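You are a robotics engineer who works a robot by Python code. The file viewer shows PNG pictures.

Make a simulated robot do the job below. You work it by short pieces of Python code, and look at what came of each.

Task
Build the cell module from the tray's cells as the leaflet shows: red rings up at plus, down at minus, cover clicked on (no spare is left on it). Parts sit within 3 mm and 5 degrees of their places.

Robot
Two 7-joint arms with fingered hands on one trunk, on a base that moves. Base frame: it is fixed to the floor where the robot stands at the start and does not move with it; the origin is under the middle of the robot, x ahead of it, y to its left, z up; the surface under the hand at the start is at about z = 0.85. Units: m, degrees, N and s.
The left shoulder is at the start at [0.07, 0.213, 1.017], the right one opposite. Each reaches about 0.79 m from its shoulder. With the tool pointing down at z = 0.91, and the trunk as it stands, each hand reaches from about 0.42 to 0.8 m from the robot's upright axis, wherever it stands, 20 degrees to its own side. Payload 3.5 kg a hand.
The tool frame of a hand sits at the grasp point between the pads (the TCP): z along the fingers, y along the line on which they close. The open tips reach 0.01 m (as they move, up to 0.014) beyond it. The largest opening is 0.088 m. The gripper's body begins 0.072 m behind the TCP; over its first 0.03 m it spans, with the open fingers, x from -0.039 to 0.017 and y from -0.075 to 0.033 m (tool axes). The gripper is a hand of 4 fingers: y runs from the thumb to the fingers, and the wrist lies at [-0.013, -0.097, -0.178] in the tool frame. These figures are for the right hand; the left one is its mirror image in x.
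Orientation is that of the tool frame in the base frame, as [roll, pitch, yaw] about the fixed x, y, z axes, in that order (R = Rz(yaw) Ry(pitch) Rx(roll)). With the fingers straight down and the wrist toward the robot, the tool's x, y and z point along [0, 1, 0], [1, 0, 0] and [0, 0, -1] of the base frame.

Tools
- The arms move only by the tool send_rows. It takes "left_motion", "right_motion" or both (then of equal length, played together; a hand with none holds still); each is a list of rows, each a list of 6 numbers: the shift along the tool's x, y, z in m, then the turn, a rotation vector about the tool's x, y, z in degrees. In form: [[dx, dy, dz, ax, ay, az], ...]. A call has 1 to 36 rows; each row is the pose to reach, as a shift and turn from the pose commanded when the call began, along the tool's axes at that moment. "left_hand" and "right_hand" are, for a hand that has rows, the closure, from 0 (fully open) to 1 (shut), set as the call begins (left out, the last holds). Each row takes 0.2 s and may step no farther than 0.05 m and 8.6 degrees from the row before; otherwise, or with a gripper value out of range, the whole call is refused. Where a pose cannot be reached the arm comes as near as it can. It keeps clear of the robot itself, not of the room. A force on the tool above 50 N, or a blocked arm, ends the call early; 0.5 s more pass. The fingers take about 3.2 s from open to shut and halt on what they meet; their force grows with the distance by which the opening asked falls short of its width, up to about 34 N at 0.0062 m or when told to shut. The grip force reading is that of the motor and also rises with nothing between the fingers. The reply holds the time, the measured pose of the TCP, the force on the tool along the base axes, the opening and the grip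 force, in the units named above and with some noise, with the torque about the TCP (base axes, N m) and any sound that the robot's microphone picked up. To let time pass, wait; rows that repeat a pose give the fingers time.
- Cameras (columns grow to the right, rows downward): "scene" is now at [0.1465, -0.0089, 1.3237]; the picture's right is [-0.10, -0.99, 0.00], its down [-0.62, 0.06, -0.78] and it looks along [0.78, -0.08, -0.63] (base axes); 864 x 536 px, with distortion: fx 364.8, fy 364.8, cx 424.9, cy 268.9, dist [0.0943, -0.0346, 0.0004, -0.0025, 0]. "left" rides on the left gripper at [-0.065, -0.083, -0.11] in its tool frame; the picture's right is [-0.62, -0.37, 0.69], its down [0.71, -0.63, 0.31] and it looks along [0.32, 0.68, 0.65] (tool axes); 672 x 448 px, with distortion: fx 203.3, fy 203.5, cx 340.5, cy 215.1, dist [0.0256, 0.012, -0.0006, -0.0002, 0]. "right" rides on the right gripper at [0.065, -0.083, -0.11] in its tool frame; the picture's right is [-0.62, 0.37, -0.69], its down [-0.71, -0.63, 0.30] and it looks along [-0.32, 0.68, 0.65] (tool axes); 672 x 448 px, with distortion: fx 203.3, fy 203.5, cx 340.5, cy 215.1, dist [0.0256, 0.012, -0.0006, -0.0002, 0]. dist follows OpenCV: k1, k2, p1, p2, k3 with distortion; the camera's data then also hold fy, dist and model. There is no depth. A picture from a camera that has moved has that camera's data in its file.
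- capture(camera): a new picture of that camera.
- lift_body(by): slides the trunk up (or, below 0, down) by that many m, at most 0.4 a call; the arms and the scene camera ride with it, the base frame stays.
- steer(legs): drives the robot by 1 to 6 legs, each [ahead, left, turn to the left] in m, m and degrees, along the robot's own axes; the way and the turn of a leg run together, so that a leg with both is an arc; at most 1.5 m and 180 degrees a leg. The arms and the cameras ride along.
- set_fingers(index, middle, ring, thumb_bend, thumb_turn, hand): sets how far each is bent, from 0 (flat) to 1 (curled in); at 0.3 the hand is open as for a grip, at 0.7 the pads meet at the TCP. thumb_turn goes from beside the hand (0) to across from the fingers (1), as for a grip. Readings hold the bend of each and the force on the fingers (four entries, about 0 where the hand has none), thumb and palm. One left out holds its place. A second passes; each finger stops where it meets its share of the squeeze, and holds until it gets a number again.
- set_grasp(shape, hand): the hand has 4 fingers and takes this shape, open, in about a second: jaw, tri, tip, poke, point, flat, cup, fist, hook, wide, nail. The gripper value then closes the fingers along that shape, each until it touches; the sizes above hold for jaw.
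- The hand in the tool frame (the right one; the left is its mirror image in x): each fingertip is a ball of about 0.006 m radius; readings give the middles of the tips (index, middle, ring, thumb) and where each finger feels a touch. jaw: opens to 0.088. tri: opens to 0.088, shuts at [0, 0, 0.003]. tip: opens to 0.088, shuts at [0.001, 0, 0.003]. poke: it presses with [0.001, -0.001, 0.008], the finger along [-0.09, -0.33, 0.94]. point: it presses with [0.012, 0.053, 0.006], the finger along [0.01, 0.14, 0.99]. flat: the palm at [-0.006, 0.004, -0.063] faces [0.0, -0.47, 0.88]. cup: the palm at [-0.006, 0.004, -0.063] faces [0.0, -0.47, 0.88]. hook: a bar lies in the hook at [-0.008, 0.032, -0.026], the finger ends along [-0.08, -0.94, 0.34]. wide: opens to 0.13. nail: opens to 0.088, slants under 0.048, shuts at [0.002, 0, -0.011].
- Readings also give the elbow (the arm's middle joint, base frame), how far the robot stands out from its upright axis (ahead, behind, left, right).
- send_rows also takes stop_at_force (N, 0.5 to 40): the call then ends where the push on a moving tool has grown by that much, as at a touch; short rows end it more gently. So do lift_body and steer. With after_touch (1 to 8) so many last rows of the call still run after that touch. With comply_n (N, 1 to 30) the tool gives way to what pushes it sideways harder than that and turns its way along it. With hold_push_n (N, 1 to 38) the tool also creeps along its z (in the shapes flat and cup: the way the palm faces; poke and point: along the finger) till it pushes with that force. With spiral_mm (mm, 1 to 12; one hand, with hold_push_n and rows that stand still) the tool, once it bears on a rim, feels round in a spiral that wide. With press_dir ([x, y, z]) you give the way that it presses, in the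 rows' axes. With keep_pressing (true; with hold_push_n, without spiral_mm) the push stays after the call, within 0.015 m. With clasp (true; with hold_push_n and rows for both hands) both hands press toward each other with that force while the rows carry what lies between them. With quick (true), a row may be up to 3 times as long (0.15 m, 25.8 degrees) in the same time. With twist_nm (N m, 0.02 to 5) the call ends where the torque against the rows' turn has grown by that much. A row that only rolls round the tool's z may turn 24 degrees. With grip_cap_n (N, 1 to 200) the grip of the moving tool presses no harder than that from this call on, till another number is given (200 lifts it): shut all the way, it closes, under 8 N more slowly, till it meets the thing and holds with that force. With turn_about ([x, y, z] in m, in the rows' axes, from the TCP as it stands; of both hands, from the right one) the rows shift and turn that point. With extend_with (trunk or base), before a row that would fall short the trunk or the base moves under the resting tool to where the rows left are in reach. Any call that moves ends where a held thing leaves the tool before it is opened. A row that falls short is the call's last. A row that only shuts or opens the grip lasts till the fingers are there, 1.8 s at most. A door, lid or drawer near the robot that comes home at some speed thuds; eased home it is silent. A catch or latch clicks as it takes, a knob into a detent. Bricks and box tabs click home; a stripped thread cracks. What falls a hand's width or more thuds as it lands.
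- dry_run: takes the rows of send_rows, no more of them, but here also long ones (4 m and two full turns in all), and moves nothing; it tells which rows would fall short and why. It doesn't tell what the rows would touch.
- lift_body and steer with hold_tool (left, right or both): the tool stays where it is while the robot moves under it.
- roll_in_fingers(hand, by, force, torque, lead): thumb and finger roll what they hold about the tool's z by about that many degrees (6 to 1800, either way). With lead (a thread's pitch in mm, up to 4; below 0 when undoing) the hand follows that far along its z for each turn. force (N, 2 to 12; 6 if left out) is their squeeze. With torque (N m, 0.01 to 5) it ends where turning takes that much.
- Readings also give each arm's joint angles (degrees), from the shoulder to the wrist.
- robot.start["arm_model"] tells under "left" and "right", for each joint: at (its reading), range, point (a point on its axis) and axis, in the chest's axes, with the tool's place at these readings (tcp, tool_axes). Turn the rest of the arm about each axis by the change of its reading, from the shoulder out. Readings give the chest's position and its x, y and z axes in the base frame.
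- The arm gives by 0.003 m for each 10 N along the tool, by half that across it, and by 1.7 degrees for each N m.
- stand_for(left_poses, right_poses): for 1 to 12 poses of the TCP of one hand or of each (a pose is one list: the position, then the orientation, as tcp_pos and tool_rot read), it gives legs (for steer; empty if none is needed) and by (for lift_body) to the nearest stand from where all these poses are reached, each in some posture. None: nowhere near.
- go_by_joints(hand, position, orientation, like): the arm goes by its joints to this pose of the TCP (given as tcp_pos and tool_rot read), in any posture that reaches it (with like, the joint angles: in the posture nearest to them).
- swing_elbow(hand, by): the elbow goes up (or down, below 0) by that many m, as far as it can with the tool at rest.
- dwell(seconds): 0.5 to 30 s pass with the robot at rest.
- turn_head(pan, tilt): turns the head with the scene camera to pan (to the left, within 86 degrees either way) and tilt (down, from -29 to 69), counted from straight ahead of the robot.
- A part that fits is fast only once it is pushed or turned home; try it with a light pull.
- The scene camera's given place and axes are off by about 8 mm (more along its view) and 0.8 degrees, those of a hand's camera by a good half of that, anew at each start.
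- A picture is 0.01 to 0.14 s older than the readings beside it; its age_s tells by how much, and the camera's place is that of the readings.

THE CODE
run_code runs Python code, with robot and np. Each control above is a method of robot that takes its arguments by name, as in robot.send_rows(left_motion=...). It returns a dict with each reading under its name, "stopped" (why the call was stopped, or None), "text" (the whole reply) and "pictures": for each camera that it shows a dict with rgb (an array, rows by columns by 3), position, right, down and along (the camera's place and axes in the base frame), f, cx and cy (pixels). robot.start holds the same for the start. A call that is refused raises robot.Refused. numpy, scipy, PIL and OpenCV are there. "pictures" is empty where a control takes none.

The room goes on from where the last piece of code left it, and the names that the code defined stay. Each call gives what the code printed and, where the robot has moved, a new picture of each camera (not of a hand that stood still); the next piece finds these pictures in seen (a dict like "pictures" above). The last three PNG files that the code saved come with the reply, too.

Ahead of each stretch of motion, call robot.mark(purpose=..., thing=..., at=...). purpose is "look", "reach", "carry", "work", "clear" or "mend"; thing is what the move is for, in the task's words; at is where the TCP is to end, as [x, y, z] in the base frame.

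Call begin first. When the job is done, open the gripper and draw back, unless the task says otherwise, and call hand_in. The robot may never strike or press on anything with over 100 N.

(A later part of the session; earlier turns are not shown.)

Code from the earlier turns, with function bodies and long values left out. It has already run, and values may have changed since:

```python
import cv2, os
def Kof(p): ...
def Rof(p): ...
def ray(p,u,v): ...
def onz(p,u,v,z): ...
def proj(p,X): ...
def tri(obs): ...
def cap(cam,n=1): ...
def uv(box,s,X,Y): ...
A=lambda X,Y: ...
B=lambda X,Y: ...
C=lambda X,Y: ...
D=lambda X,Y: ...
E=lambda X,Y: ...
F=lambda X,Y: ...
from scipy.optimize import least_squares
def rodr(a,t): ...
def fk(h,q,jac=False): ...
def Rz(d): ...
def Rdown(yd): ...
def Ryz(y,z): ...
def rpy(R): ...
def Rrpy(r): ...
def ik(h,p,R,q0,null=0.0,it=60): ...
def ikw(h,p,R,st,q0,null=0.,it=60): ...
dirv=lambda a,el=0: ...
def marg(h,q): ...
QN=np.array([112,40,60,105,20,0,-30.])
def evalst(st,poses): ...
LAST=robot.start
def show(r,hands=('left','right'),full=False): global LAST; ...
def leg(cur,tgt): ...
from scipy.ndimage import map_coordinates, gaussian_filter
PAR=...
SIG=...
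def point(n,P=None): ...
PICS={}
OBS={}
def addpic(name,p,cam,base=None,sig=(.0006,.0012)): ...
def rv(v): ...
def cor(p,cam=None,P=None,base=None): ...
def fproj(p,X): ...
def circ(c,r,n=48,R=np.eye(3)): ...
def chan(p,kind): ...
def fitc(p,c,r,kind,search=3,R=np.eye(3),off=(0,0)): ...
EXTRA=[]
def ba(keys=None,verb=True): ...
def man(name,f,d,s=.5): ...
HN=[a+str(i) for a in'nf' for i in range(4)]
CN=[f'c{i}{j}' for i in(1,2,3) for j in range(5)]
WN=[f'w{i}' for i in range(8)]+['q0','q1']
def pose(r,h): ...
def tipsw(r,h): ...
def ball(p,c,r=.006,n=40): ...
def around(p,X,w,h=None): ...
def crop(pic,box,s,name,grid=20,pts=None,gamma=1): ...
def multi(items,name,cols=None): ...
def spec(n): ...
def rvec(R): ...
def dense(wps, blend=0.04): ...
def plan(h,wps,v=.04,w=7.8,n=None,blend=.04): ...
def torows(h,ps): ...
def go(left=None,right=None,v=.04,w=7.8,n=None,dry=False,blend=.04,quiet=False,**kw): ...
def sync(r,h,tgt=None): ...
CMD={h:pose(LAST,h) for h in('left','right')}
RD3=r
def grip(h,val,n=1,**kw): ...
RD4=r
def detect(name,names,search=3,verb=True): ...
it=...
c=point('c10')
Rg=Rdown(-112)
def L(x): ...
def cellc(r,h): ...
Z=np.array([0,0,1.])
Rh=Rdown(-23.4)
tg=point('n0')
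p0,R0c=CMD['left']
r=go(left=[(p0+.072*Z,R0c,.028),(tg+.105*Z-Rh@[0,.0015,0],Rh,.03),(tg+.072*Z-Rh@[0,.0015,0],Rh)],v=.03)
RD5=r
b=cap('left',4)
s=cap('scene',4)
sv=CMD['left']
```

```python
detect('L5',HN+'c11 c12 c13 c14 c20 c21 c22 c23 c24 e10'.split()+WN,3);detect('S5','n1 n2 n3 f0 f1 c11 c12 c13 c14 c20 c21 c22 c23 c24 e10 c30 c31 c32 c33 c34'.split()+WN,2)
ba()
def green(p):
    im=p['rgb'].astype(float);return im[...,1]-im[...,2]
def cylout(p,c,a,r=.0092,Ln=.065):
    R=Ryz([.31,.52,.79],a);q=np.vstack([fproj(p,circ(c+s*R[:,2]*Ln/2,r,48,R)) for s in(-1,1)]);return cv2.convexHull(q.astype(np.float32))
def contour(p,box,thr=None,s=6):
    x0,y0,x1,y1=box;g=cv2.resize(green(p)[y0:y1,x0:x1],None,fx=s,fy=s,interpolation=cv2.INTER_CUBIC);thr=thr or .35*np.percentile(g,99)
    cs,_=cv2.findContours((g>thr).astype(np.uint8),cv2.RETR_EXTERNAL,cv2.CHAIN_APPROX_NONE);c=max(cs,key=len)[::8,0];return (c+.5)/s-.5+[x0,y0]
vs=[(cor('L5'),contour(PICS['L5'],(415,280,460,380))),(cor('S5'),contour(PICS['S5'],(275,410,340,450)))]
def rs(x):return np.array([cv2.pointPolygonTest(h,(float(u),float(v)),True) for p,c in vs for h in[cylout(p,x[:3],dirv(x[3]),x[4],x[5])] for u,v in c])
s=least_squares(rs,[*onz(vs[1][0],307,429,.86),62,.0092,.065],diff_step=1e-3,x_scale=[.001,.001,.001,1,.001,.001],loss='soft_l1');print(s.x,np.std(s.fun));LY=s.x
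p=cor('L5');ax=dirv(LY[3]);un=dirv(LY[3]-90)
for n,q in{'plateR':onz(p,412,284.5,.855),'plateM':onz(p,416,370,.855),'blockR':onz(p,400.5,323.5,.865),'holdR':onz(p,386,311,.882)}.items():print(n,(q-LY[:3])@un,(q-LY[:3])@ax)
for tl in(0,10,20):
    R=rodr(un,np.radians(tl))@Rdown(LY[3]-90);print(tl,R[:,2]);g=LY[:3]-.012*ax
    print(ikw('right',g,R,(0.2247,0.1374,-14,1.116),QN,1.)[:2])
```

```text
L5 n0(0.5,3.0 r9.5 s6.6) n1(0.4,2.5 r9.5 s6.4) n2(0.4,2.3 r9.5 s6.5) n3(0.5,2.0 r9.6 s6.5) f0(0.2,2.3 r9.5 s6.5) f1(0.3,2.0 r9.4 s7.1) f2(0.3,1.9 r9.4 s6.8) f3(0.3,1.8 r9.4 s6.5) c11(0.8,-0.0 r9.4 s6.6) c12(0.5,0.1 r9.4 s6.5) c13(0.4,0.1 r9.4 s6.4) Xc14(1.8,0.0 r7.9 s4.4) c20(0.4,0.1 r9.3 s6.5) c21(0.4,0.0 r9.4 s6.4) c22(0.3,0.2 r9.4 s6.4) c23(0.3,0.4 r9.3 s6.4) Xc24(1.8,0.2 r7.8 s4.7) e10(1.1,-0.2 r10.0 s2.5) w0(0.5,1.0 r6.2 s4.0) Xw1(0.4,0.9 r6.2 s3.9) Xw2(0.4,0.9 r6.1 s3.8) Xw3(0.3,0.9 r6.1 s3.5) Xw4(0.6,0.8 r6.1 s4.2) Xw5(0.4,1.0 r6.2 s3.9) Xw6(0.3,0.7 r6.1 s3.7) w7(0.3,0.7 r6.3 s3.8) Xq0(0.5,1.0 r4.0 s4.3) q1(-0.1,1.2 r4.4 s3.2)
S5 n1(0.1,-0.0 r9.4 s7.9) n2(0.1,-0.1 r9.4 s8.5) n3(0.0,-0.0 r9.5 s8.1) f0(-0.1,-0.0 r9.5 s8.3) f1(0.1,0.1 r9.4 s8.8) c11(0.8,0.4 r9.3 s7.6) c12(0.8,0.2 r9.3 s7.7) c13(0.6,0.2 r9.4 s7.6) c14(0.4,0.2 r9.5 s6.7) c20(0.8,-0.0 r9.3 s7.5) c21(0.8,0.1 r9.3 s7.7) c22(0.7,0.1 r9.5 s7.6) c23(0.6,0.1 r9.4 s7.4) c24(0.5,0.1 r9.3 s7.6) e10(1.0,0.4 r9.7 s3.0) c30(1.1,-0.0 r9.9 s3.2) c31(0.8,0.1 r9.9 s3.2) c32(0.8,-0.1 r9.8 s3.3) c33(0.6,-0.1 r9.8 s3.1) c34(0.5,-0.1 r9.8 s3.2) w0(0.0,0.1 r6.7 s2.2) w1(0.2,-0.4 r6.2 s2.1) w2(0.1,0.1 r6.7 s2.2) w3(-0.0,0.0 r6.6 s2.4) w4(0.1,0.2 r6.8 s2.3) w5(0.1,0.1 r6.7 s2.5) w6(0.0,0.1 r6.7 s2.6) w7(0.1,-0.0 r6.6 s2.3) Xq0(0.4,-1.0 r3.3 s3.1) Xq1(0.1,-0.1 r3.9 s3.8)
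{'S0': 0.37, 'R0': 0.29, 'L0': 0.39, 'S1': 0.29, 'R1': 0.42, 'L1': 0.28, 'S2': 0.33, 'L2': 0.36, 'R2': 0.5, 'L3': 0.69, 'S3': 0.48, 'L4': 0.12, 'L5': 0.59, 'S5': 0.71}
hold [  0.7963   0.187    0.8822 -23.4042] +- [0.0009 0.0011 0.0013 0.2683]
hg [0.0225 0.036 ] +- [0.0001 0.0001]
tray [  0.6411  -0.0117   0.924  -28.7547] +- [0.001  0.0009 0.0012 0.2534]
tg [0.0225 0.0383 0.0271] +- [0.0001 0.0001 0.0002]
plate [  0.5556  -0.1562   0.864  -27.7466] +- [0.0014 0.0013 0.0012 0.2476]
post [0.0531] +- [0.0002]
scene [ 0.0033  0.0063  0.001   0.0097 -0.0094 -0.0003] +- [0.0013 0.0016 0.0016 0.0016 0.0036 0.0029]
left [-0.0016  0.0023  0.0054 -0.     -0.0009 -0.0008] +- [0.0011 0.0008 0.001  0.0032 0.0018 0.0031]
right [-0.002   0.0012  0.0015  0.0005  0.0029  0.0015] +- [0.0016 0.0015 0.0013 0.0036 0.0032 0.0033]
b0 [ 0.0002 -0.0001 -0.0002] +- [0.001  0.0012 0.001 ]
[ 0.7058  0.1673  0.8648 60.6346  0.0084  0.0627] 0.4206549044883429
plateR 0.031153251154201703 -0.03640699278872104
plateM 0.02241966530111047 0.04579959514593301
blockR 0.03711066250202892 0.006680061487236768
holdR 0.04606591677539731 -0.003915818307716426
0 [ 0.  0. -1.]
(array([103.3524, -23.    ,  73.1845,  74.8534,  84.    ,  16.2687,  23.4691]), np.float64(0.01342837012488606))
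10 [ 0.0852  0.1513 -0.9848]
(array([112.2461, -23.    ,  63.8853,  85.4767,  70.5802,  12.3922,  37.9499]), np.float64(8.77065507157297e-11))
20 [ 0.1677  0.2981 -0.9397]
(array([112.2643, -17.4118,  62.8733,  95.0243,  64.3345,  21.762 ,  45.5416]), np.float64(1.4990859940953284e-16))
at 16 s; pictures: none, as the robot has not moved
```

```python
PAR['tray0']=PAR['tray'].copy()
for n,p in PICS.items():
    if n not in('L5','S5'):p['sub']={'tray':'tray0'}
    if p['cam']!='scene':SIG['j'+n]=np.r_[[.001]*3,[.002]*3]
def ba(keys=None,verb=True):
    keys=keys or list(PAR);sz=np.cumsum([0]+[len(PAR[k]) for k in keys])
    def un(x):
        P=dict(PAR);P.update({k:x[sz[i]:sz[i+1]] for i,k in enumerate(keys)});return P
    def res(x,parts=False):
        P=un(x);out={};cache={}
        for nm,ob in OBS.items():
            if not ob:continue
            sub=PICS[nm].get('sub',{});pts=cache.setdefault(str(sub),{});Q=dict(P,**{a:P[b] for a,b in sub.items()})
            for n in ob:
                if n not in pts:pts[n]=point(n,Q)
            out[nm]=((fproj(cor(nm,P=P),np.array([pts[n] for n in ob]))-np.array([v[0] for v in ob.values()]))/np.array([[v[1]] for v in ob.values()])).ravel()
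        if parts:return out
        return np.concatenate(list(out.values())+[P[k]/SIG[k] for k in SIG]+[f(P) for f in EXTRA])
    s=least_squares(res,np.concatenate([PAR[k] for k in keys]),x_scale='jac',loss='soft_l1',f_scale=2,max_nfev=12);PAR.update(un(s.x))
    sd=np.sqrt(np.diag(np.linalg.pinv(s.jac.T@s.jac)))
    if verb:
        print({k:round(float(np.sqrt((v**2).mean())),2) for k,v in res(s.x,True).items()})
        for i,k in enumerate(keys):
            if not(k[0]=='j' or (k[0]=='c' and len(k)==3)):print(k,PAR[k],'+-',sd[sz[i]:sz[i+1]])
EXTRA.append(lambda P:np.array([(P['tray'][2]-P['tray0'][2])/.0001]))
ba()
for n in PICS:print(n,(PAR['j'+n]*1000).round(1))
c=point('c11');Rg=Rdown(PAR['tray'][3]-83);print(c)
robot.mark(purpose='reach',thing='cell in the tray',at=L(c-.007*Z))
r=go(left=[(c+.04*Z,Rg,.02),(c-Rg@[0,.001,0]+.016*Z,Rg)],left_hand=0.765,v=.03);print(r['left_fingertips'])
def look(cam,names,search=3,n=3,verb=True):
    k=len(PICS);nm=cam[0].upper()+'_'+str(k);addpic(nm,cap(cam,n),cam,sig=(.0006,.0012) if cam=='scene' else (.001,.002));detect(nm,names,search,verb);return nm
nm=look('left','c11 c20 c21 c22 c23 e10 c30 c31'.split());ba(['j'+nm],False);print(nm,PAR['j'+nm])
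p=cor(nm);crop(p,(290,170,450,330),6,'a.png',10,np.vstack([fproj(p,circ(point(n),spec(n)[0],24)) for n in OBS[nm]]),gamma=.7)
```

```text
{'S0': 0.35, 'R0': 0.29, 'L0': 0.37, 'S1': 0.26, 'R1': 0.4, 'L1': 0.25, 'S2': 0.28, 'L2': 0.27, 'R2': 0.51, 'L3': 0.44, 'S3': 0.45, 'L4': 0.07, 'L5': 0.43, 'S5': 0.34}
hold [  0.7967   0.1865   0.8818 -23.4037] +- [0.0012 0.0012 0.0014 0.2703]
hg [0.0225 0.0361] +- [0.0001 0.0001]
tray [  0.6407  -0.0136   0.9237 -28.4853] +- [0.0011 0.0011 0.0011 0.2739]
tg [0.0226 0.0385 0.0272] +- [0.0001 0.0002 0.0002]
plate [  0.5549  -0.1577   0.8639 -27.8038] +- [0.0015 0.0015 0.0012 0.2504]
post [0.0533] +- [0.0002]
scene [ 0.0044  0.0053 -0.0005  0.0089 -0.0091 -0.0002] +- [0.0015 0.0017 0.0018 0.0017 0.0037 0.003 ]
left [-0.0023  0.0014  0.005  -0.0004  0.0004 -0.0007] +- [0.0012 0.001  0.0011 0.0033 0.002  0.0032]
right [-0.0001  0.0013  0.0015 -0.0018  0.0027  0.0008] +- [0.0018 0.0017 0.0014 0.0039 0.0034 0.0036]
b0 [-0.001   0.     -0.0006] +- [0.0012 0.0013 0.0012]
tray0 [  0.6412  -0.0127   0.9237 -28.8608] +- [0.0011 0.0011 0.0011 0.2574]
S0 [-0.1 -0.1  0.1  0.  -0.2  0.4]
R0 [-0.2 -0.1 -0.2 -0.3  0.1 -0.3]
L0 [ 0.5  0.5 -0.5  0.2  0.5 -0.7]
S1 [ 0.1  0.1 -0.1 -0.1  0.2 -0.1]
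R1 [ 0.2 -0.   0.3  0.2  0.1 -0.4]
L1 [ 0.2  0.1 -0.2 -0.2  0.   1.4]
S2 [ 0.1  0.1 -0.1 -0.   0.1 -0.2]
L2 [-0.8  0.1  0.8  0.4  0.   0.2]
R2 [ 0.  -0.  -0.2 -0.  -0.4  0.5]
L3 [-0.   0.5 -0.2  0.6 -0.   0.1]
S3 [-0.   0.   0.   0.1 -0.1 -0.2]
L4 [ 0.2 -0.1  0.1 -0.2 -0.1  0.2]
S4 [-0. -0.  0.  0. -0. -0.]
L5 [-0.1 -0.8  0.  -1.   0.1 -1.2]
S5 [-0.  -0.  -0.   0.  -0.   0.2]
[0.6393 0.031  0.9237]
  err left [-0.  -0.9  0.7] [ 0.09 -0.04  0.29]
t 17.9 stopped None base [0.2173, 0.1392, -14.0] chest [0.2252, 0.1376, 1.1181]
  left [0.6396, 0.031, 0.9404] [-179.9, 0.0, -21.2] F [-1.2, 0.2, -0.7] T [-0.01, 0.01, -0.03] op 0.022 ff [0.0, 0.0, 0.1, 0.0, 0.0, 0.0] q [121.7, 24.3, 56.2, 105.4, 23.3, -29.4, -91.3]
   left joints allow a turn about the tool's z of [100.0, -140.0]
[[-0.0072, 0.0161, 0.003], [0.0065, 0.0162, 0.0032], [0.021, -0.0063, -0.0472], [0.001, -0.0171, 0.0022]]
L_15 Xc11(-0.6,2.1 r9.5 s3.1) c20(-0.2,1.6 r9.2 s6.1) Xc21(0.6,0.3 r8.3 s2.7) Xc22(-3.2,-2.4 r10.1 s0.7) Xc23(0.4,0.7 r8.6 s3.4) e10(0.0,1.3 r10.0 s2.4) c30(-0.0,0.2 r9.5 s2.8) c31(-0.2,1.2 r9.7 s2.6)
L_15 [-0.001  -0.0006 -0.0001  0.     -0.0002 -0.0003]
at 18 s; pictures: scene, left, a.png
```

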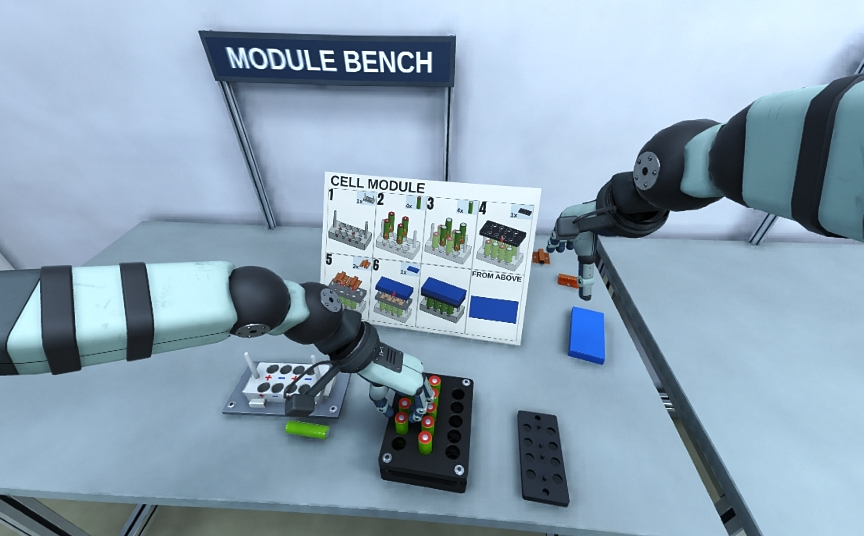

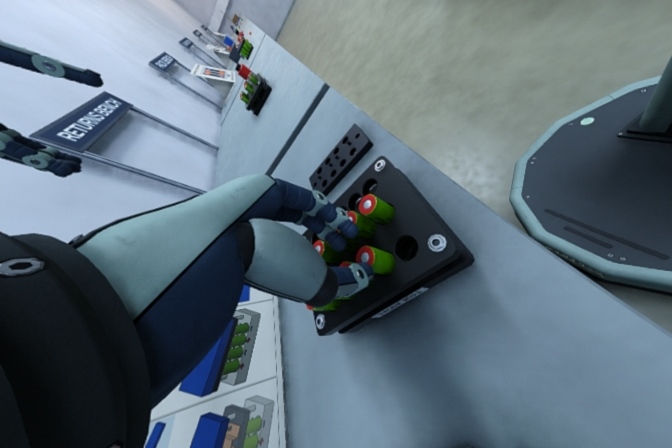

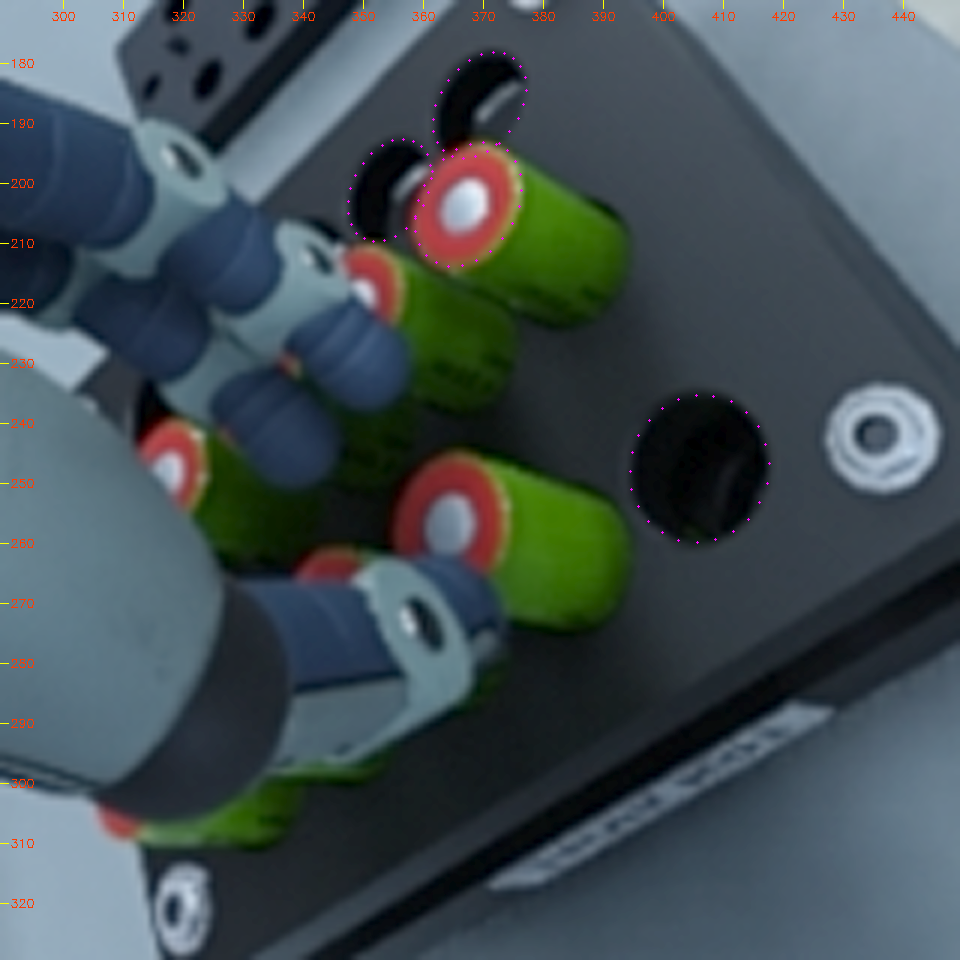

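```python
def reloc(h,nm):
    ba(['j'+nm],False);p,R=pose(LAST,h);j=PAR['j'+nm];o=PICS[nm]['position'];new=(o+j[:3]+rv(j[3:])@(p-o),rv(j[3:])@R)
    print('  reloc',((new[0]-CMD[h][0])*1000).round(1),'vs reading',((new[0]-p)*1000).round(1));CMD[h]=new
reloc('left',nm)
g=c-Rg@[0,.001,0]
r=go(left=[(g+.011*Z,Rg,.003),(g-.0075*Z,Rg)],v=.006,stop_at_force=3)
if r['stopped'] is None:
    r=grip('left',0.87,grip_cap_n=18);print(cellc(r,'left'),r['left_finger_force']);a=cap('left',2)
    p0,R0c=CMD['left']
    r=go(left=[(p0+.024*Z,R0c)],v=.008);print(cellc(r,'left'),r['left_fingertips']);b=cap('left',2)
    multi([(a,(310,210,410,310),7,None,.7),(b,(310,210,410,310),7,None,.7)],'a.png')
```

```text
reloc [-1.  -1.   0.3] vs reading [-1.  -0.6 -0. ]
  err left [ 1.2  1.3 -0.3] [ 0.26  0.11 -0.22]
t 19.6 stopped None base [0.2173, 0.1392, -14.0] chest [0.2252, 0.1375, 1.1179]
  left [0.6408, 0.0332, 0.9159] [-179.8, 0.2, -21.7] F [0.3, 0.4, 0.8] T [-0.01, -0.03, -0.02] op 0.022 ff [0.0, 0.1, 0.0, 0.1, 0.0, 0.1] q [118.3, 24.3, 55.7, 104.9, 23.3, -27.4, -94.1]
   left joints allow a turn about the tool's z of [90.0, -140.0]
  err left [ 0.4  0.5 -0.2] [ 0.13  0.06 -0.11]
t 20.9 stopped None base [0.2173, 0.1391, -14.0] chest [0.2251, 0.1374, 1.1179]
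  left [0.6406, 0.0331, 0.9159] [-179.8, 0.2, -21.7] F [-0.3, -0.4, -1.1] T [0.0, -0.01, -0.01] op 0.013 ff [6.6, 8.3, 0.1, 0.0, 14.6, 0.0] q [118.3, 24.3, 55.7, 104.9, 23.3, -27.4, -94.1]
   left_mean force [-0.13, -0.05, 0.34]
   left_touch [[-0.0046, 0.0094, 0.0036], [0.0065, 0.0094, 0.0039], None, [-0.0004, -0.0069, 0.0024]]
   right_mean force [-0.11, 0.23, 0.04]
   left joints allow a turn about the tool's z of [90.0, -140.0]
  tips [[-0.0068, 0.0118, 0.0034], [0.0081, 0.0114, 0.0032], [0.0214, -0.0066, -0.0514], [-0.0008, -0.0125, 0.0019]]
[0.0009 0.0022 0.0033] 13.0
  err left [-0.1  1.5  0.3] [ 0.06  0.03 -0.05]
t 22.4 stopped None base [0.2173, 0.1391, -14.0] chest [0.2251, 0.1373, 1.1179]
  left [0.6403, 0.0343, 0.9403] [-179.8, 0.2, -21.7] F [-0.5, -0.2, -0.4] T [-0.01, 0.03, 0.0] op 0.0118 ff [4.3, 5.9, 0.0, 0.0, 8.8, 0.0] q [121.2, 24.8, 56.8, 105.0, 24.1, -30.0, -92.4]
   left_touch [[-0.0053, 0.0082, 0.0027], [0.0059, 0.0094, 0.003], None, [0.001, -0.008, 0.0026]]
   left joints allow a turn about the tool's z of [100.0, -140.0]
[0.001  0.0015 0.0028] [[-0.0066, 0.0111, 0.0035], [0.007, 0.0117, 0.0025], [0.0216, -0.0042, -0.0545], [0.0001, -0.0121, 0.0018]]
at 22 s; pictures: scene, left, a.png
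```

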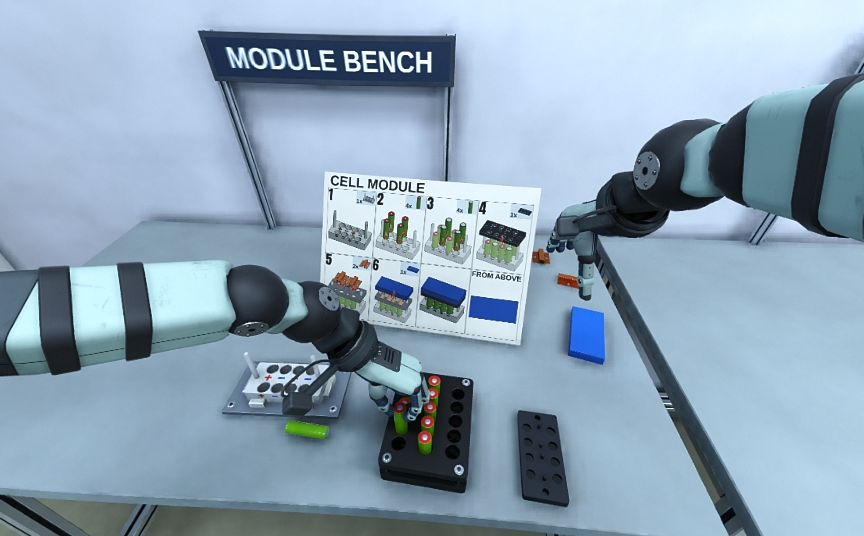

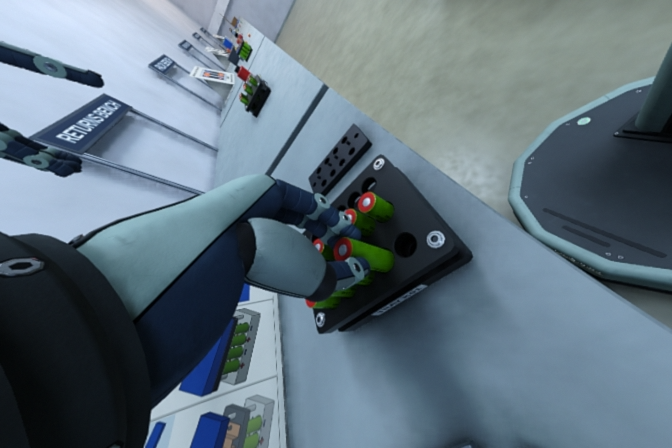

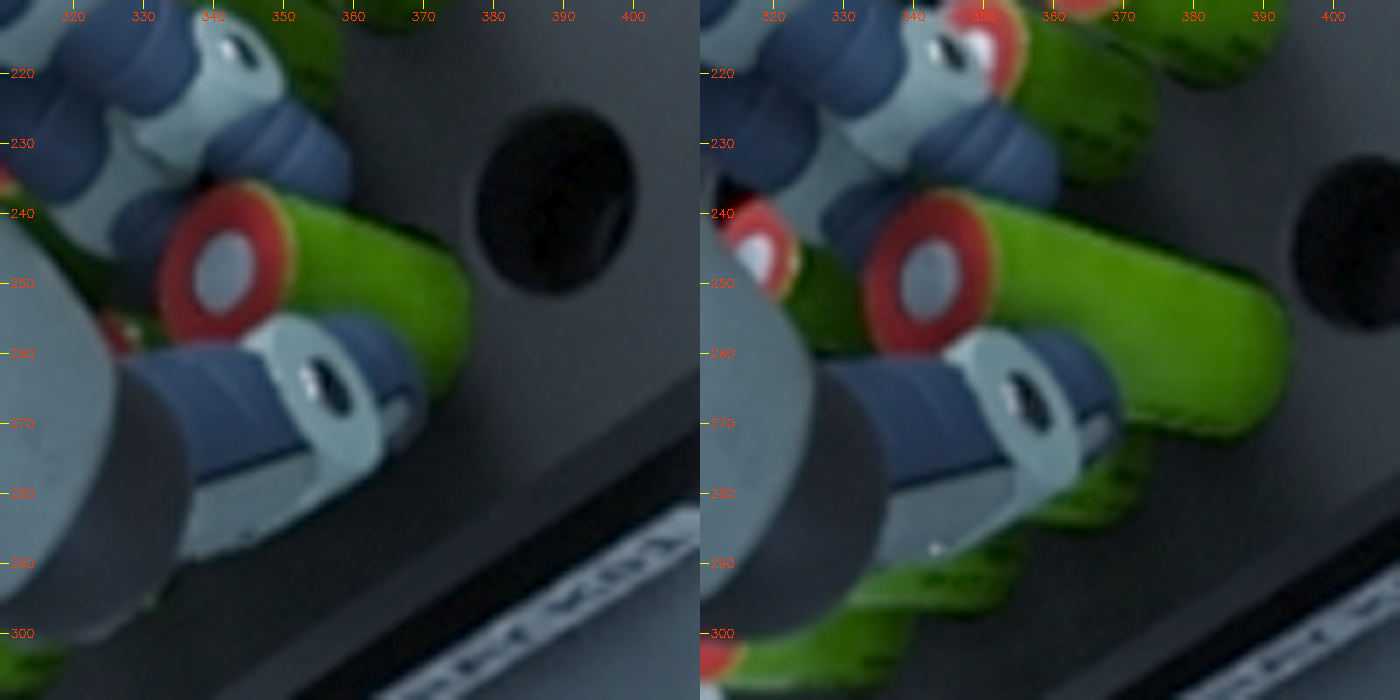

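```python
tg=point('n0');robot.mark(purpose='carry',thing='cell, red ring up, to a plus pocket',at=L(tg+.04*Z))
p0,R0c=CMD['left']
r=go(left=[(p0+.022*Z,R0c)],v=.008);print(cellc(r,'left'),r['left_fingertips'],r['left_finger_force']);a=b;b=cap('left',3)
def toolcam(h,pic=None):
    # hand camera in the tool frame
    if h not in TC:
        P_,R_=pose(robot.start,h);q=robot.start['pictures'][h];Rc=R_.T@Rof(q)
        TC[h]=dict(q,position=R_.T@(q['position']-P_),right=Rc[:,0],down=Rc[:,1],along=Rc[:,2]);print(TC[h]['position'],Rc.T)
    p=cor(dict(TC[h]),h)
    if pic is not None:p['rgb']=pic['rgb']
    return p
TC={}
p=toolcam('left',b);cc=cellc(r,'left')
pts=np.vstack([fproj(p,circ([cc[0],cc[1],z],.0092,30)) for z in(-.008,.057)])
multi([(r['pictures']['left'],(320,210,420,310),7,None,.7),(b,(320,210,420,310),7,pts,.7)],'a.png')
for rr in(RD3,RD4,RD5,r):
    P_,R_=pose(rr,'left');q=rr['pictures']['left'];print(R_.T@(q['position']-P_),R_.T@q['along'],R_.T@q['right'])
```

```text
err left [-0.9 -0.2 -0.3] [ 0.03  0.01 -0.03]
t 23.9 stopped None base [0.2173, 0.1392, -14.0] chest [0.2251, 0.1374, 1.1179]
  left [0.6395, 0.0334, 0.9618] [-179.8, 0.2, -21.7] F [-0.2, -0.7, 0.4] T [-0.02, -0.02, 0.0] op 0.0118 ff [1.8, 3.6, 0.1, 0.0, 4.8, 0.0] q [123.9, 25.2, 57.7, 104.9, 24.9, -32.5, -90.8]
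   left_touch [[-0.0061, 0.0076, 0.0033], [0.0047, 0.0081, 0.0039], None, [0.0006, -0.008, 0.0018]]
   left joints allow a turn about the tool's z of [100.0, -140.0]
[-0.0004  0.0008  0.003 ] [[-0.0077, 0.0118, 0.0034], [0.0066, 0.012, 0.0042], [0.0216, -0.0042, -0.0545], [0.0008, -0.0134, 0.0012]] 2.0
[-0.0651 -0.0828 -0.1106] [[-0.6223 -0.3673  0.6913]
 [ 0.7126 -0.6313  0.3061]
 [ 0.324   0.6831  0.6545]]
Traceback (most recent call last):
  File "code23", line 16, in <module>
    multi([(r['pictures']['left'],(320,210,420,310),7,None,.7),(b,(320,210,420,310),7,pts,.7)],'a.png')
            ~~~~~~~~~~~~~^^^^^^^^
KeyError: 'left'
at 24 s; pictures: scene, left
```

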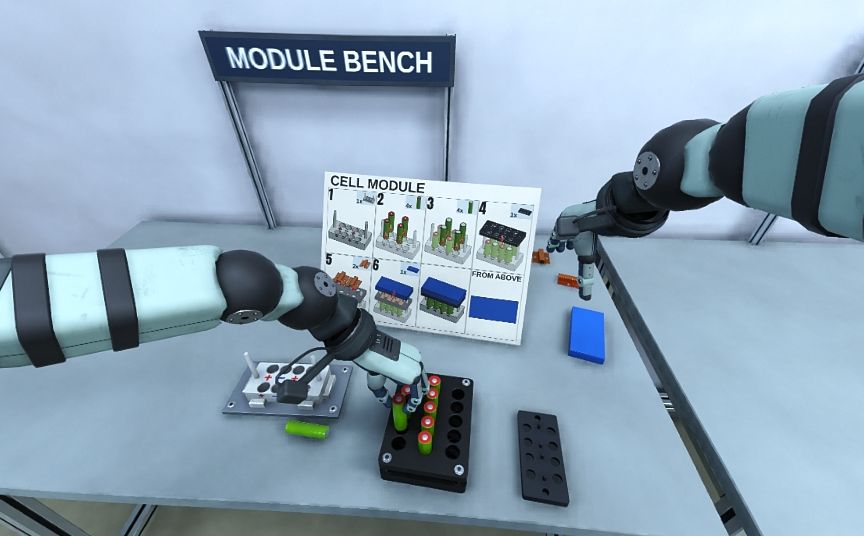

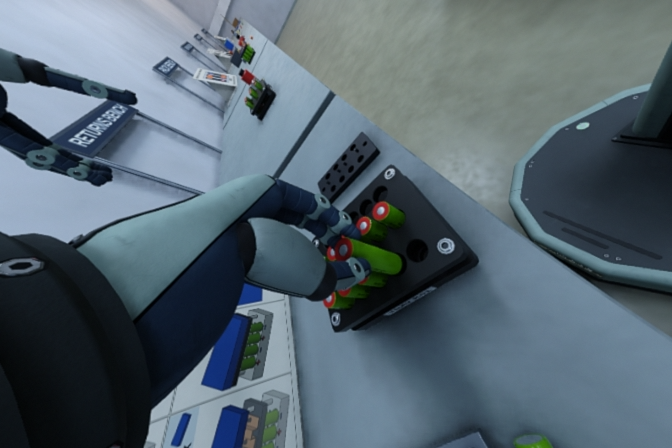

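```python
TC['left']['position']=np.array([-.065,-.083,-.1103])
b2=cap('left',3);p=toolcam('left',b2);pts=np.vstack([fproj(p,circ([cc[0],cc[1],z],.0092,30)) for z in(-.008,.057)])
s=cap('scene',3);ps=cor(s,'scene');P_,R_=CMD['left']
multi([(b,(320,210,420,310),7,None,.7),(b2,(320,210,420,310),7,pts,.7)],'a.png')
crop(s,(360,365,450,455),9,'b.png',10,np.vstack([fproj(ps,circ(P_+R_@[cc[0],cc[1],z],.0092,30)) for z in(-.008,.057)]),gamma=.7)
```

```text
at 24 s; pictures: a.png, b.png
```

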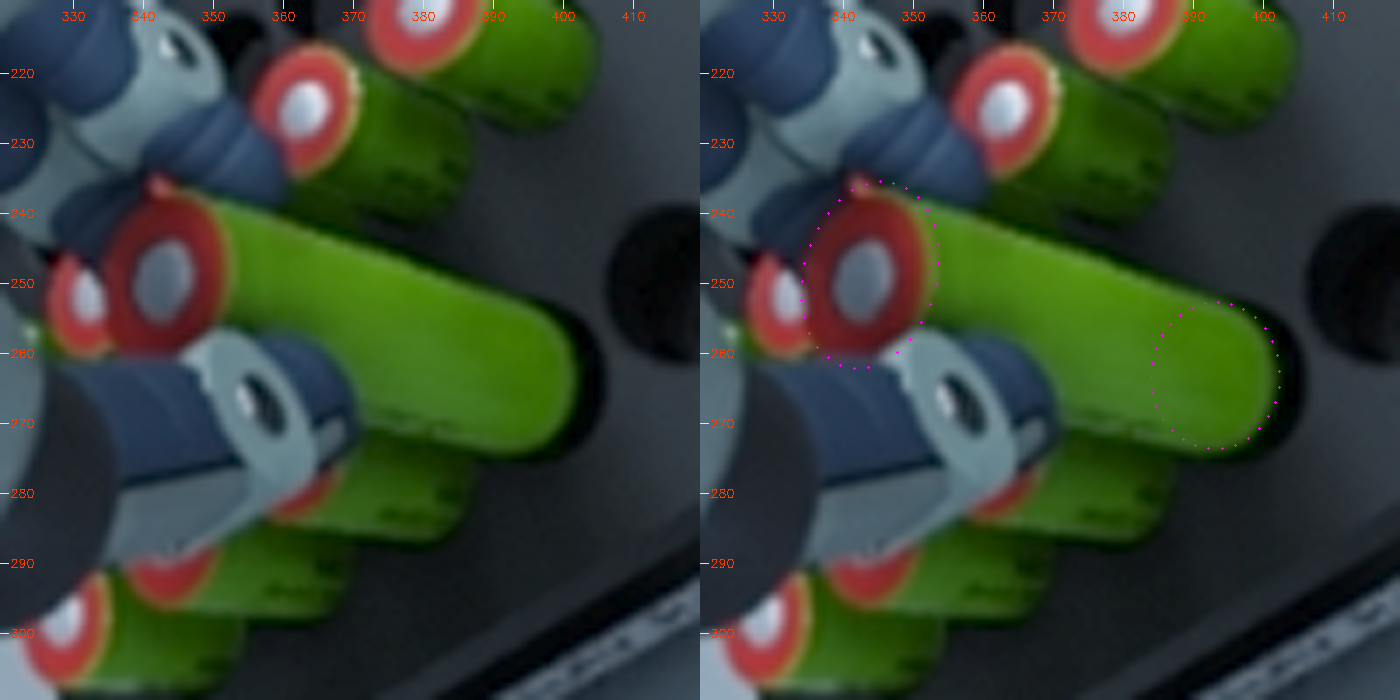

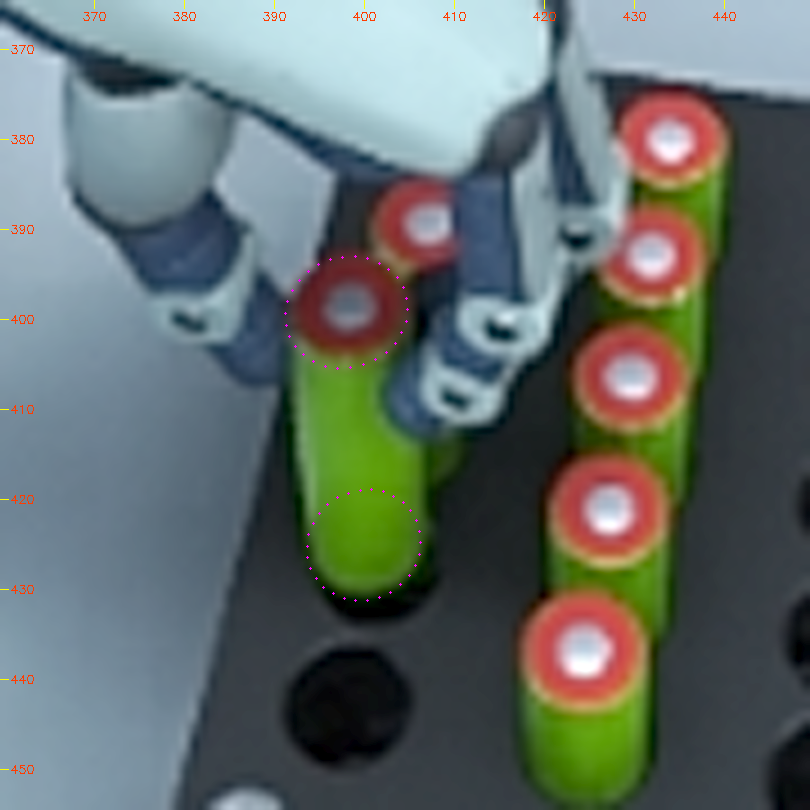

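```python
p0,R0c=CMD['left'];off=Rh@[0,.001,0]
r=go(left=[(p0+.012*Z,R0c,.012),(tg+.088*Z-off,Rh,.02),(tg+.066*Z-off,Rh)],v=.025,w=7)
def ccs(r,h):
    try:return cellc(r,h)
    except Exception as e:print('no touch');return np.array([0,.001,.003])
cc=ccs(r,'left');print(cc,r['left_finger_force'])
nl=look('left','n1 n2 n3 f1 f2 f3'.split());ns=look('scene',HN+CN)
ba(['j'+nl,'j'+ns],False);print(PAR['j'+nl],PAR['j'+ns]);reloc('left',nl)
def ov(nl,ns,h,cyl,extra=HN,name='a.png',w=120,s=6):
    it=[];P_,R_=CMD[h]
    for nm in(nl,ns):
        p=cor(nm);pts=np.vstack([fproj(p,circ(point(n),spec(n)[0],30)) for n in extra]+[fproj(p,circ(P_+R_@q,.0092,30,R_)) for q in cyl])
        it+=[(p,around(p,[P_+R_@q for q in cyl],w,w),s,pts,.8)]
    multi(it,name)
ov(nl,ns,'left',[[cc[0],cc[1],z] for z in(-.009,.056)])
```

```text
err left [ 0.6 -0.8 -1.4] [-0.37  0.16 -0.1 ]
t 28.4 stopped None base [0.2173, 0.1392, -14.0] chest [0.2251, 0.138, 1.1177]
  left [0.7933, 0.2243, 0.9464] [180.0, 0.4, 66.5] F [-1.1, 0.6, 0.0] T [0.0, 0.01, -0.01] op 0.0117 ff [2.3, 4.0, 0.0, 0.0, 5.8, 0.0] q [131.1, 46.9, 47.9, 112.1, 47.0, 7.8, -37.9]
   left_touch [[-0.0048, 0.0076, 0.0027], [0.0062, 0.0084, 0.0044], None, [-0.0003, -0.0076, 0.0028]]
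   left joints allow a turn about the tool's z of [230.0, -130.0]
[0.0013 0.0011 0.0033] 2.6
L_16 n1(0.1,0.1 r9.5 s5.7) n2(0.0,0.2 r9.5 s6.1) n3(0.0,0.3 r9.6 s6.2) f1(0.1,0.0 r9.4 s6.3) f2(-0.0,0.1 r9.4 s6.3) f3(0.0,0.1 r9.5 s6.2)
S_17 n0(-0.4,-0.5 r10.2 s5.6) n1(0.1,0.0 r9.4 s7.2) n2(0.1,-0.1 r9.3 s8.5) n3(0.0,-0.1 r9.4 s8.4) f0(0.1,-0.2 r9.2 s7.3) f1(-0.0,0.1 r9.4 s8.2) f2(-0.1,0.1 r9.5 s8.1) Xf3(-1.5,0.7 r7.5 s6.6) Xc10(-5.8,1.1 r7.2 s1.1) Xc11(1.6,-1.9 r4.5 s1.5) c12(0.0,0.0 r9.3 s7.5) c13(-0.0,-0.0 r9.3 s7.5) c14(-0.1,-0.0 r9.4 s6.7) c20(-0.2,-0.2 r9.4 s7.4) c21(-0.1,0.1 r9.3 s7.5) c22(0.0,-0.0 r9.4 s7.6) c23(0.0,-0.0 r9.4 s7.3) c24(0.0,-0.1 r9.4 s7.6) c30(0.1,0.0 r9.9 s3.3) c31(0.0,-0.1 r9.8 s3.2) c32(0.1,-0.0 r9.8 s3.3) c33(-0.0,-0.1 r9.9 s3.1) c34(0.0,0.0 r9.9 s3.2)
[ 0.     -0.0001  0.0001 -0.0001  0.0001  0.0003] [ 0.     -0.     -0.0001 -0.0002  0.0001  0.0003]
  reloc [ 0.3 -0.5 -0.6] vs reading [ 0.  -0.1  0.1]
at 28 s; pictures: scene, left, a.png
```

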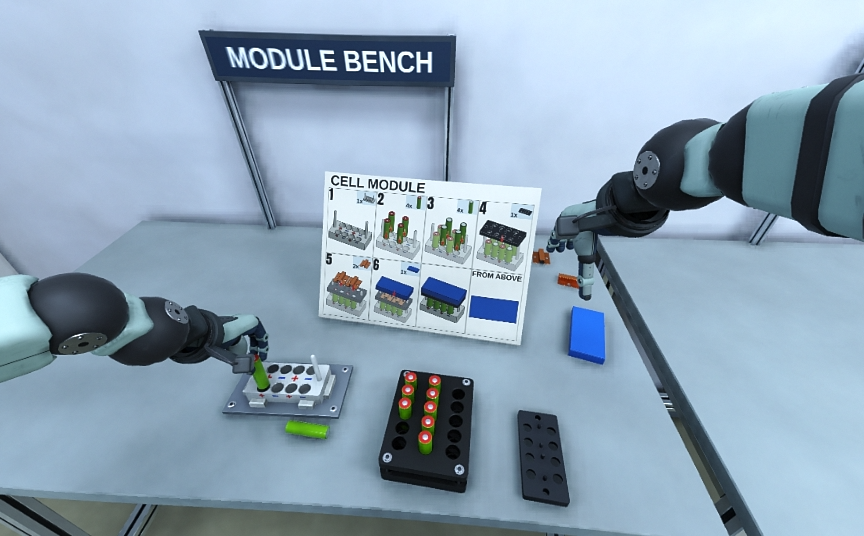

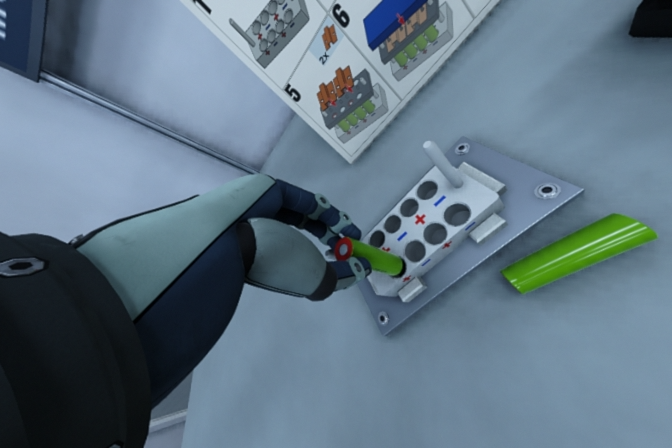

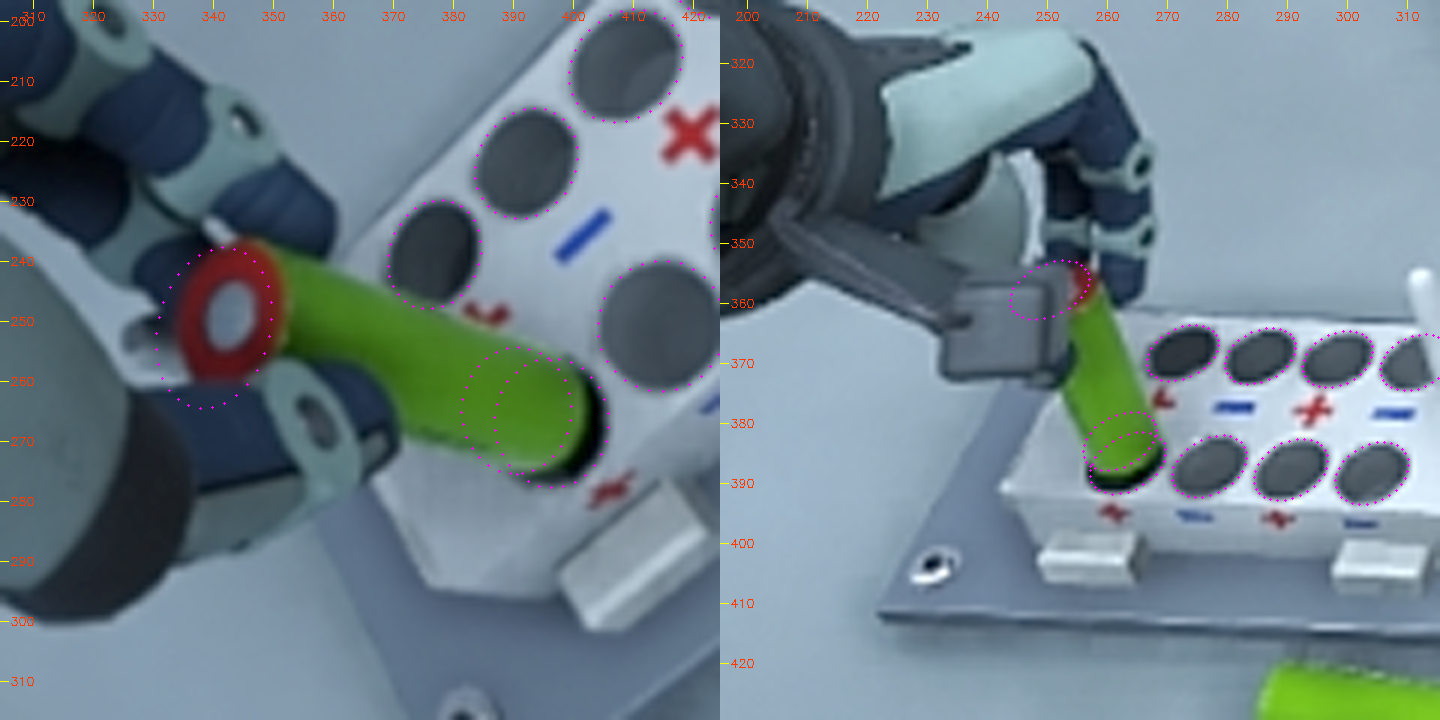

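```python
OBS[ns].pop('n0',None)
def cellch(p):
    im=p['rgb'].astype(float);s=np.maximum(im[...,0],im[...,1]);return gaussian_filter((s-im[...,2]),.4)
def silh(p,top,bot,r=.0092):
    a=bot-top;a=a/np.linalg.norm(a);d=p['position']-top;d=d-a*(d@a);D=np.linalg.norm(d);e1=d/D;e2=np.cross(a,e1);t0=np.arccos(r/D);X=[];N=[]
    for sg in(1,-1):
        n=np.cos(t0)*e1+sg*np.sin(t0)*e2
        for t in np.linspace(.05,.95,16):X.append(top+(bot-top)*t+r*n);N.append(a)
    for c,out in((bot,a),(top,-a)):
        vis=(p['position']-c)@out>0
        for t in (np.linspace(t0,2*np.pi-t0,14) if vis else np.linspace(-t0,t0,14)):
            X.append(c+r*(np.cos(t)*e1+np.sin(t)*e2));N.append(-np.sin(t)*e1+np.cos(t)*e2)
    X=np.array(X);q=fproj(p,X);t=fproj(p,X+1e-4*np.array(N))-q;n=np.c_[t[:,1],-t[:,0]];n/=np.linalg.norm(n,axis=1)[:,None]
    n*=np.sign(((q-fproj(p,(top+bot)/2))*n).sum(1))[:,None];return q,n
def fitcell(views,top,bot,prior=None,rng=4,name=None):
    # returns both end centres of a 65 mm cell; prior(top,bot)->residuals
    x=np.r_[top,bot,0.];chs=[cellch(p) for p in views]
    for rg in(rng,3,2):
        E=[]
        for p,ch in zip(views,chs):
            q,n=silh(p,x[:3],x[3:6]);ts=np.arange(-rg-2,rg+2.01,.25);e=[]
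            for i in range(len(q)):
                pts=q[i]+ts[:,None]*n[i];v=map_coordinates(ch,[pts[:,1],pts[:,0]],order=1,mode='nearest');g=v[:-8]-v[8:];k=np.argmax(g[4:-4])+8
                hi,lo=v[k-8],v[k+8]
                if hi-lo>35 and lo<18 and hi>30:
                    m=(hi+lo)/2;seg=v[k-8:k+9];j=np.argmax(seg<m);t=ts[k-8+j-1]+.25*(seg[j-1]-m)/(seg[j-1]-seg[j]);e.append((i,q[i]+t*n[i]))
            E.append(e)
        def rs(x):
            o=[[(np.linalg.norm(x[:3]-x[3:6])-.0648)/.0002,x[6]/.4],(x[:6]-np.r_[top,bot])/.01]
            for p,e in zip(views,E):
                q,n=silh(p,x[:3],x[3:6]);o.append([((u-q[i])@n[i]-x[6])/.5 for i,u in e])
            if prior:o.append(prior(x[:3],x[3:6]))
            return np.concatenate(o)
        s=least_squares(rs,x,x_scale=[.001]*6+[1],loss='cauchy');x=s.x
    sd=np.sqrt(np.diag(np.linalg.pinv(s.jac.T@s.jac)));print('  cellfit edges',[len(e) for e in E],'bias',round(x[6],2),'sd',(sd[:6]*1000).round(1))
    if name:multi([(p,around(p,[x[:3],x[3:6]],110,110),6,np.vstack([silh(p,x[:3],x[3:6])[0]]+[fproj(p,circ(point(n),.0096,20)) for n in HN])) for p in views],name,2)
    return x[:3],x[3:6]
def heldfit(h,views,z0=-.008,name='a.png',rng=4,tilt=(0,0)):
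    P_,R_=CMD[h]
    def pr(t,b):
        t=R_.T@(t-P_);b=R_.T@(b-P_);m=t+(b-t)*(.003-t[2])/(b[2]-t[2]);return (m[:2]-[0,.0012])/.0006
    t,b=fitcell(views,P_+R_@[0,.001,z0],P_+R_@[tilt[0],.001+tilt[1],z0+.065],pr,rng,name);t=R_.T@(t-P_);b=R_.T@(b-P_);print('  in tool: top',(t*1000).round(1),'bot',(b*1000).round(1));return t,b
tt,bb=heldfit('left',[cor(nl),cor(ns)])
P_,R_=CMD['left'];print((P_+R_@bb-tg)*1000)
# posts
for n,o in{'postL':[('S0',A(349,122)),('L0',D(180,482)),('S2',uv((215,340),9,285,123))],'postR':[('S0',A(869,217)),('L0',D(543,188)),('S2',uv((215,340),9,884,146)),('L5',(328,319)),(nl,(427.5,145.5))]}.items():
    X,e=tri([(cor(a),*b) for a,b in o]);print(n,X,Rz(PAR['hold'][3]).T@(X-PAR['hold'][:3]),np.round(e,4))
```

```text
cellfit edges [51, 43] bias -0.77 sd [1.1 0.3 1.  0.6 0.2 0.9]
  in tool: top [ 0.5  4.  -5.3] bot [-0.1  0.6 59.4]
[ 0.0834 -1.1288  5.2544]
postL [0.818  0.2351 0.944 ] [0.0002 0.0531 0.0621] [0.0005 0.0005 0.0001]
postR [0.7758 0.138  0.9435] [ 0.0001 -0.0527  0.0616] [0.0011 0.0008 0.0007 0.0022 0.0003]
at 28 s; pictures: a.png
```

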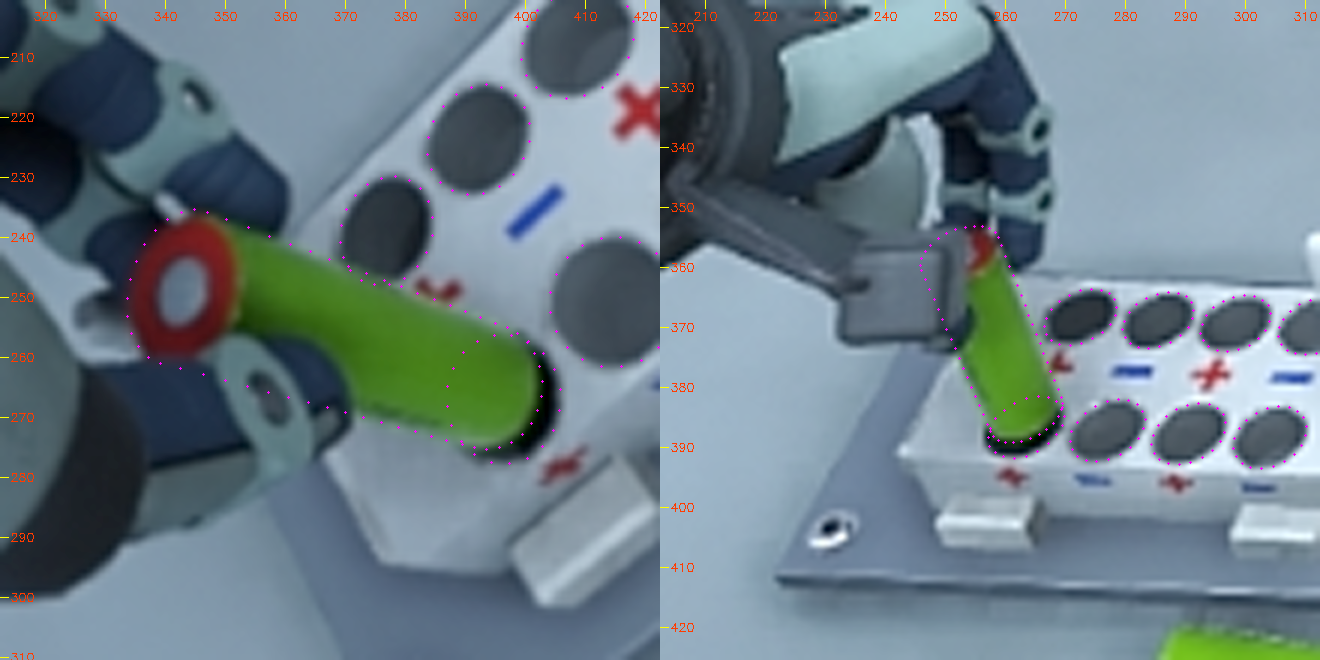

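```python
Ri=Rdown(-29);g=tg-Ri@[-.0002,.001,0]
r=go(left=[(g+.061*Z,Ri,.002),(g+.034*Z,Ri)],v=.004,w=4,stop_at_force=3)
nl=look('left','n1 n2 n3 f1 f2 f3'.split());ns=look('scene','n2 n3 f1 f2'.split(),verb=False);reloc('left',nl)
ov(nl,ns,'left',[[0,.001,z] for z in(-.008,.057)])
```

```text
err left [0.6 0.1 4. ] [ 0.21 -0.46  0.3 ]
t 30.9 stopped stopped in row 10 (left hand): the force on the tool changed by as much as was asked; the commanded pose now lies on the row's line, as far along as the tool got base [0.2173, 0.1392, -14.0] chest [0.2258, 0.1392, 1.1168]
  left [0.7934, 0.2254, 0.9198] [179.7, -0.4, 61.3] F [0.0, 0.2, 0.7] T [0.03, 0.0, 0.03] op 0.0117 ff [1.3, 2.8, 0.5, 0.1, 3.2, 0.0] q [127.9, 48.2, 45.8, 111.8, 41.4, 9.2, -45.7]
   left_touch [[-0.0053, 0.009, 0.0023], [0.0044, 0.008, 0.0039], None, [0.0001, -0.0074, 0.0033]]
   left joints allow a turn about the tool's z of [220.0, -250.0]
   stopped in row 10 (left hand) the force on the tool changed by as much as was asked; the commanded pose now lies on the row's line, as far along as the tool got
L_18 n1(0.4,-0.3 r9.6 s5.7) n2(0.3,0.0 r9.5 s6.0) n3(0.3,0.1 r9.5 s5.9) f1(0.2,-0.1 r9.4 s5.9) f2(0.2,-0.1 r9.4 s6.3) f3(0.3,-0.2 r9.4 s6.0)
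  reloc [0.1 0.2 0.2] vs reading [0.1 0.2 0.2]
at 31 s; pictures: scene, left, a.png
```

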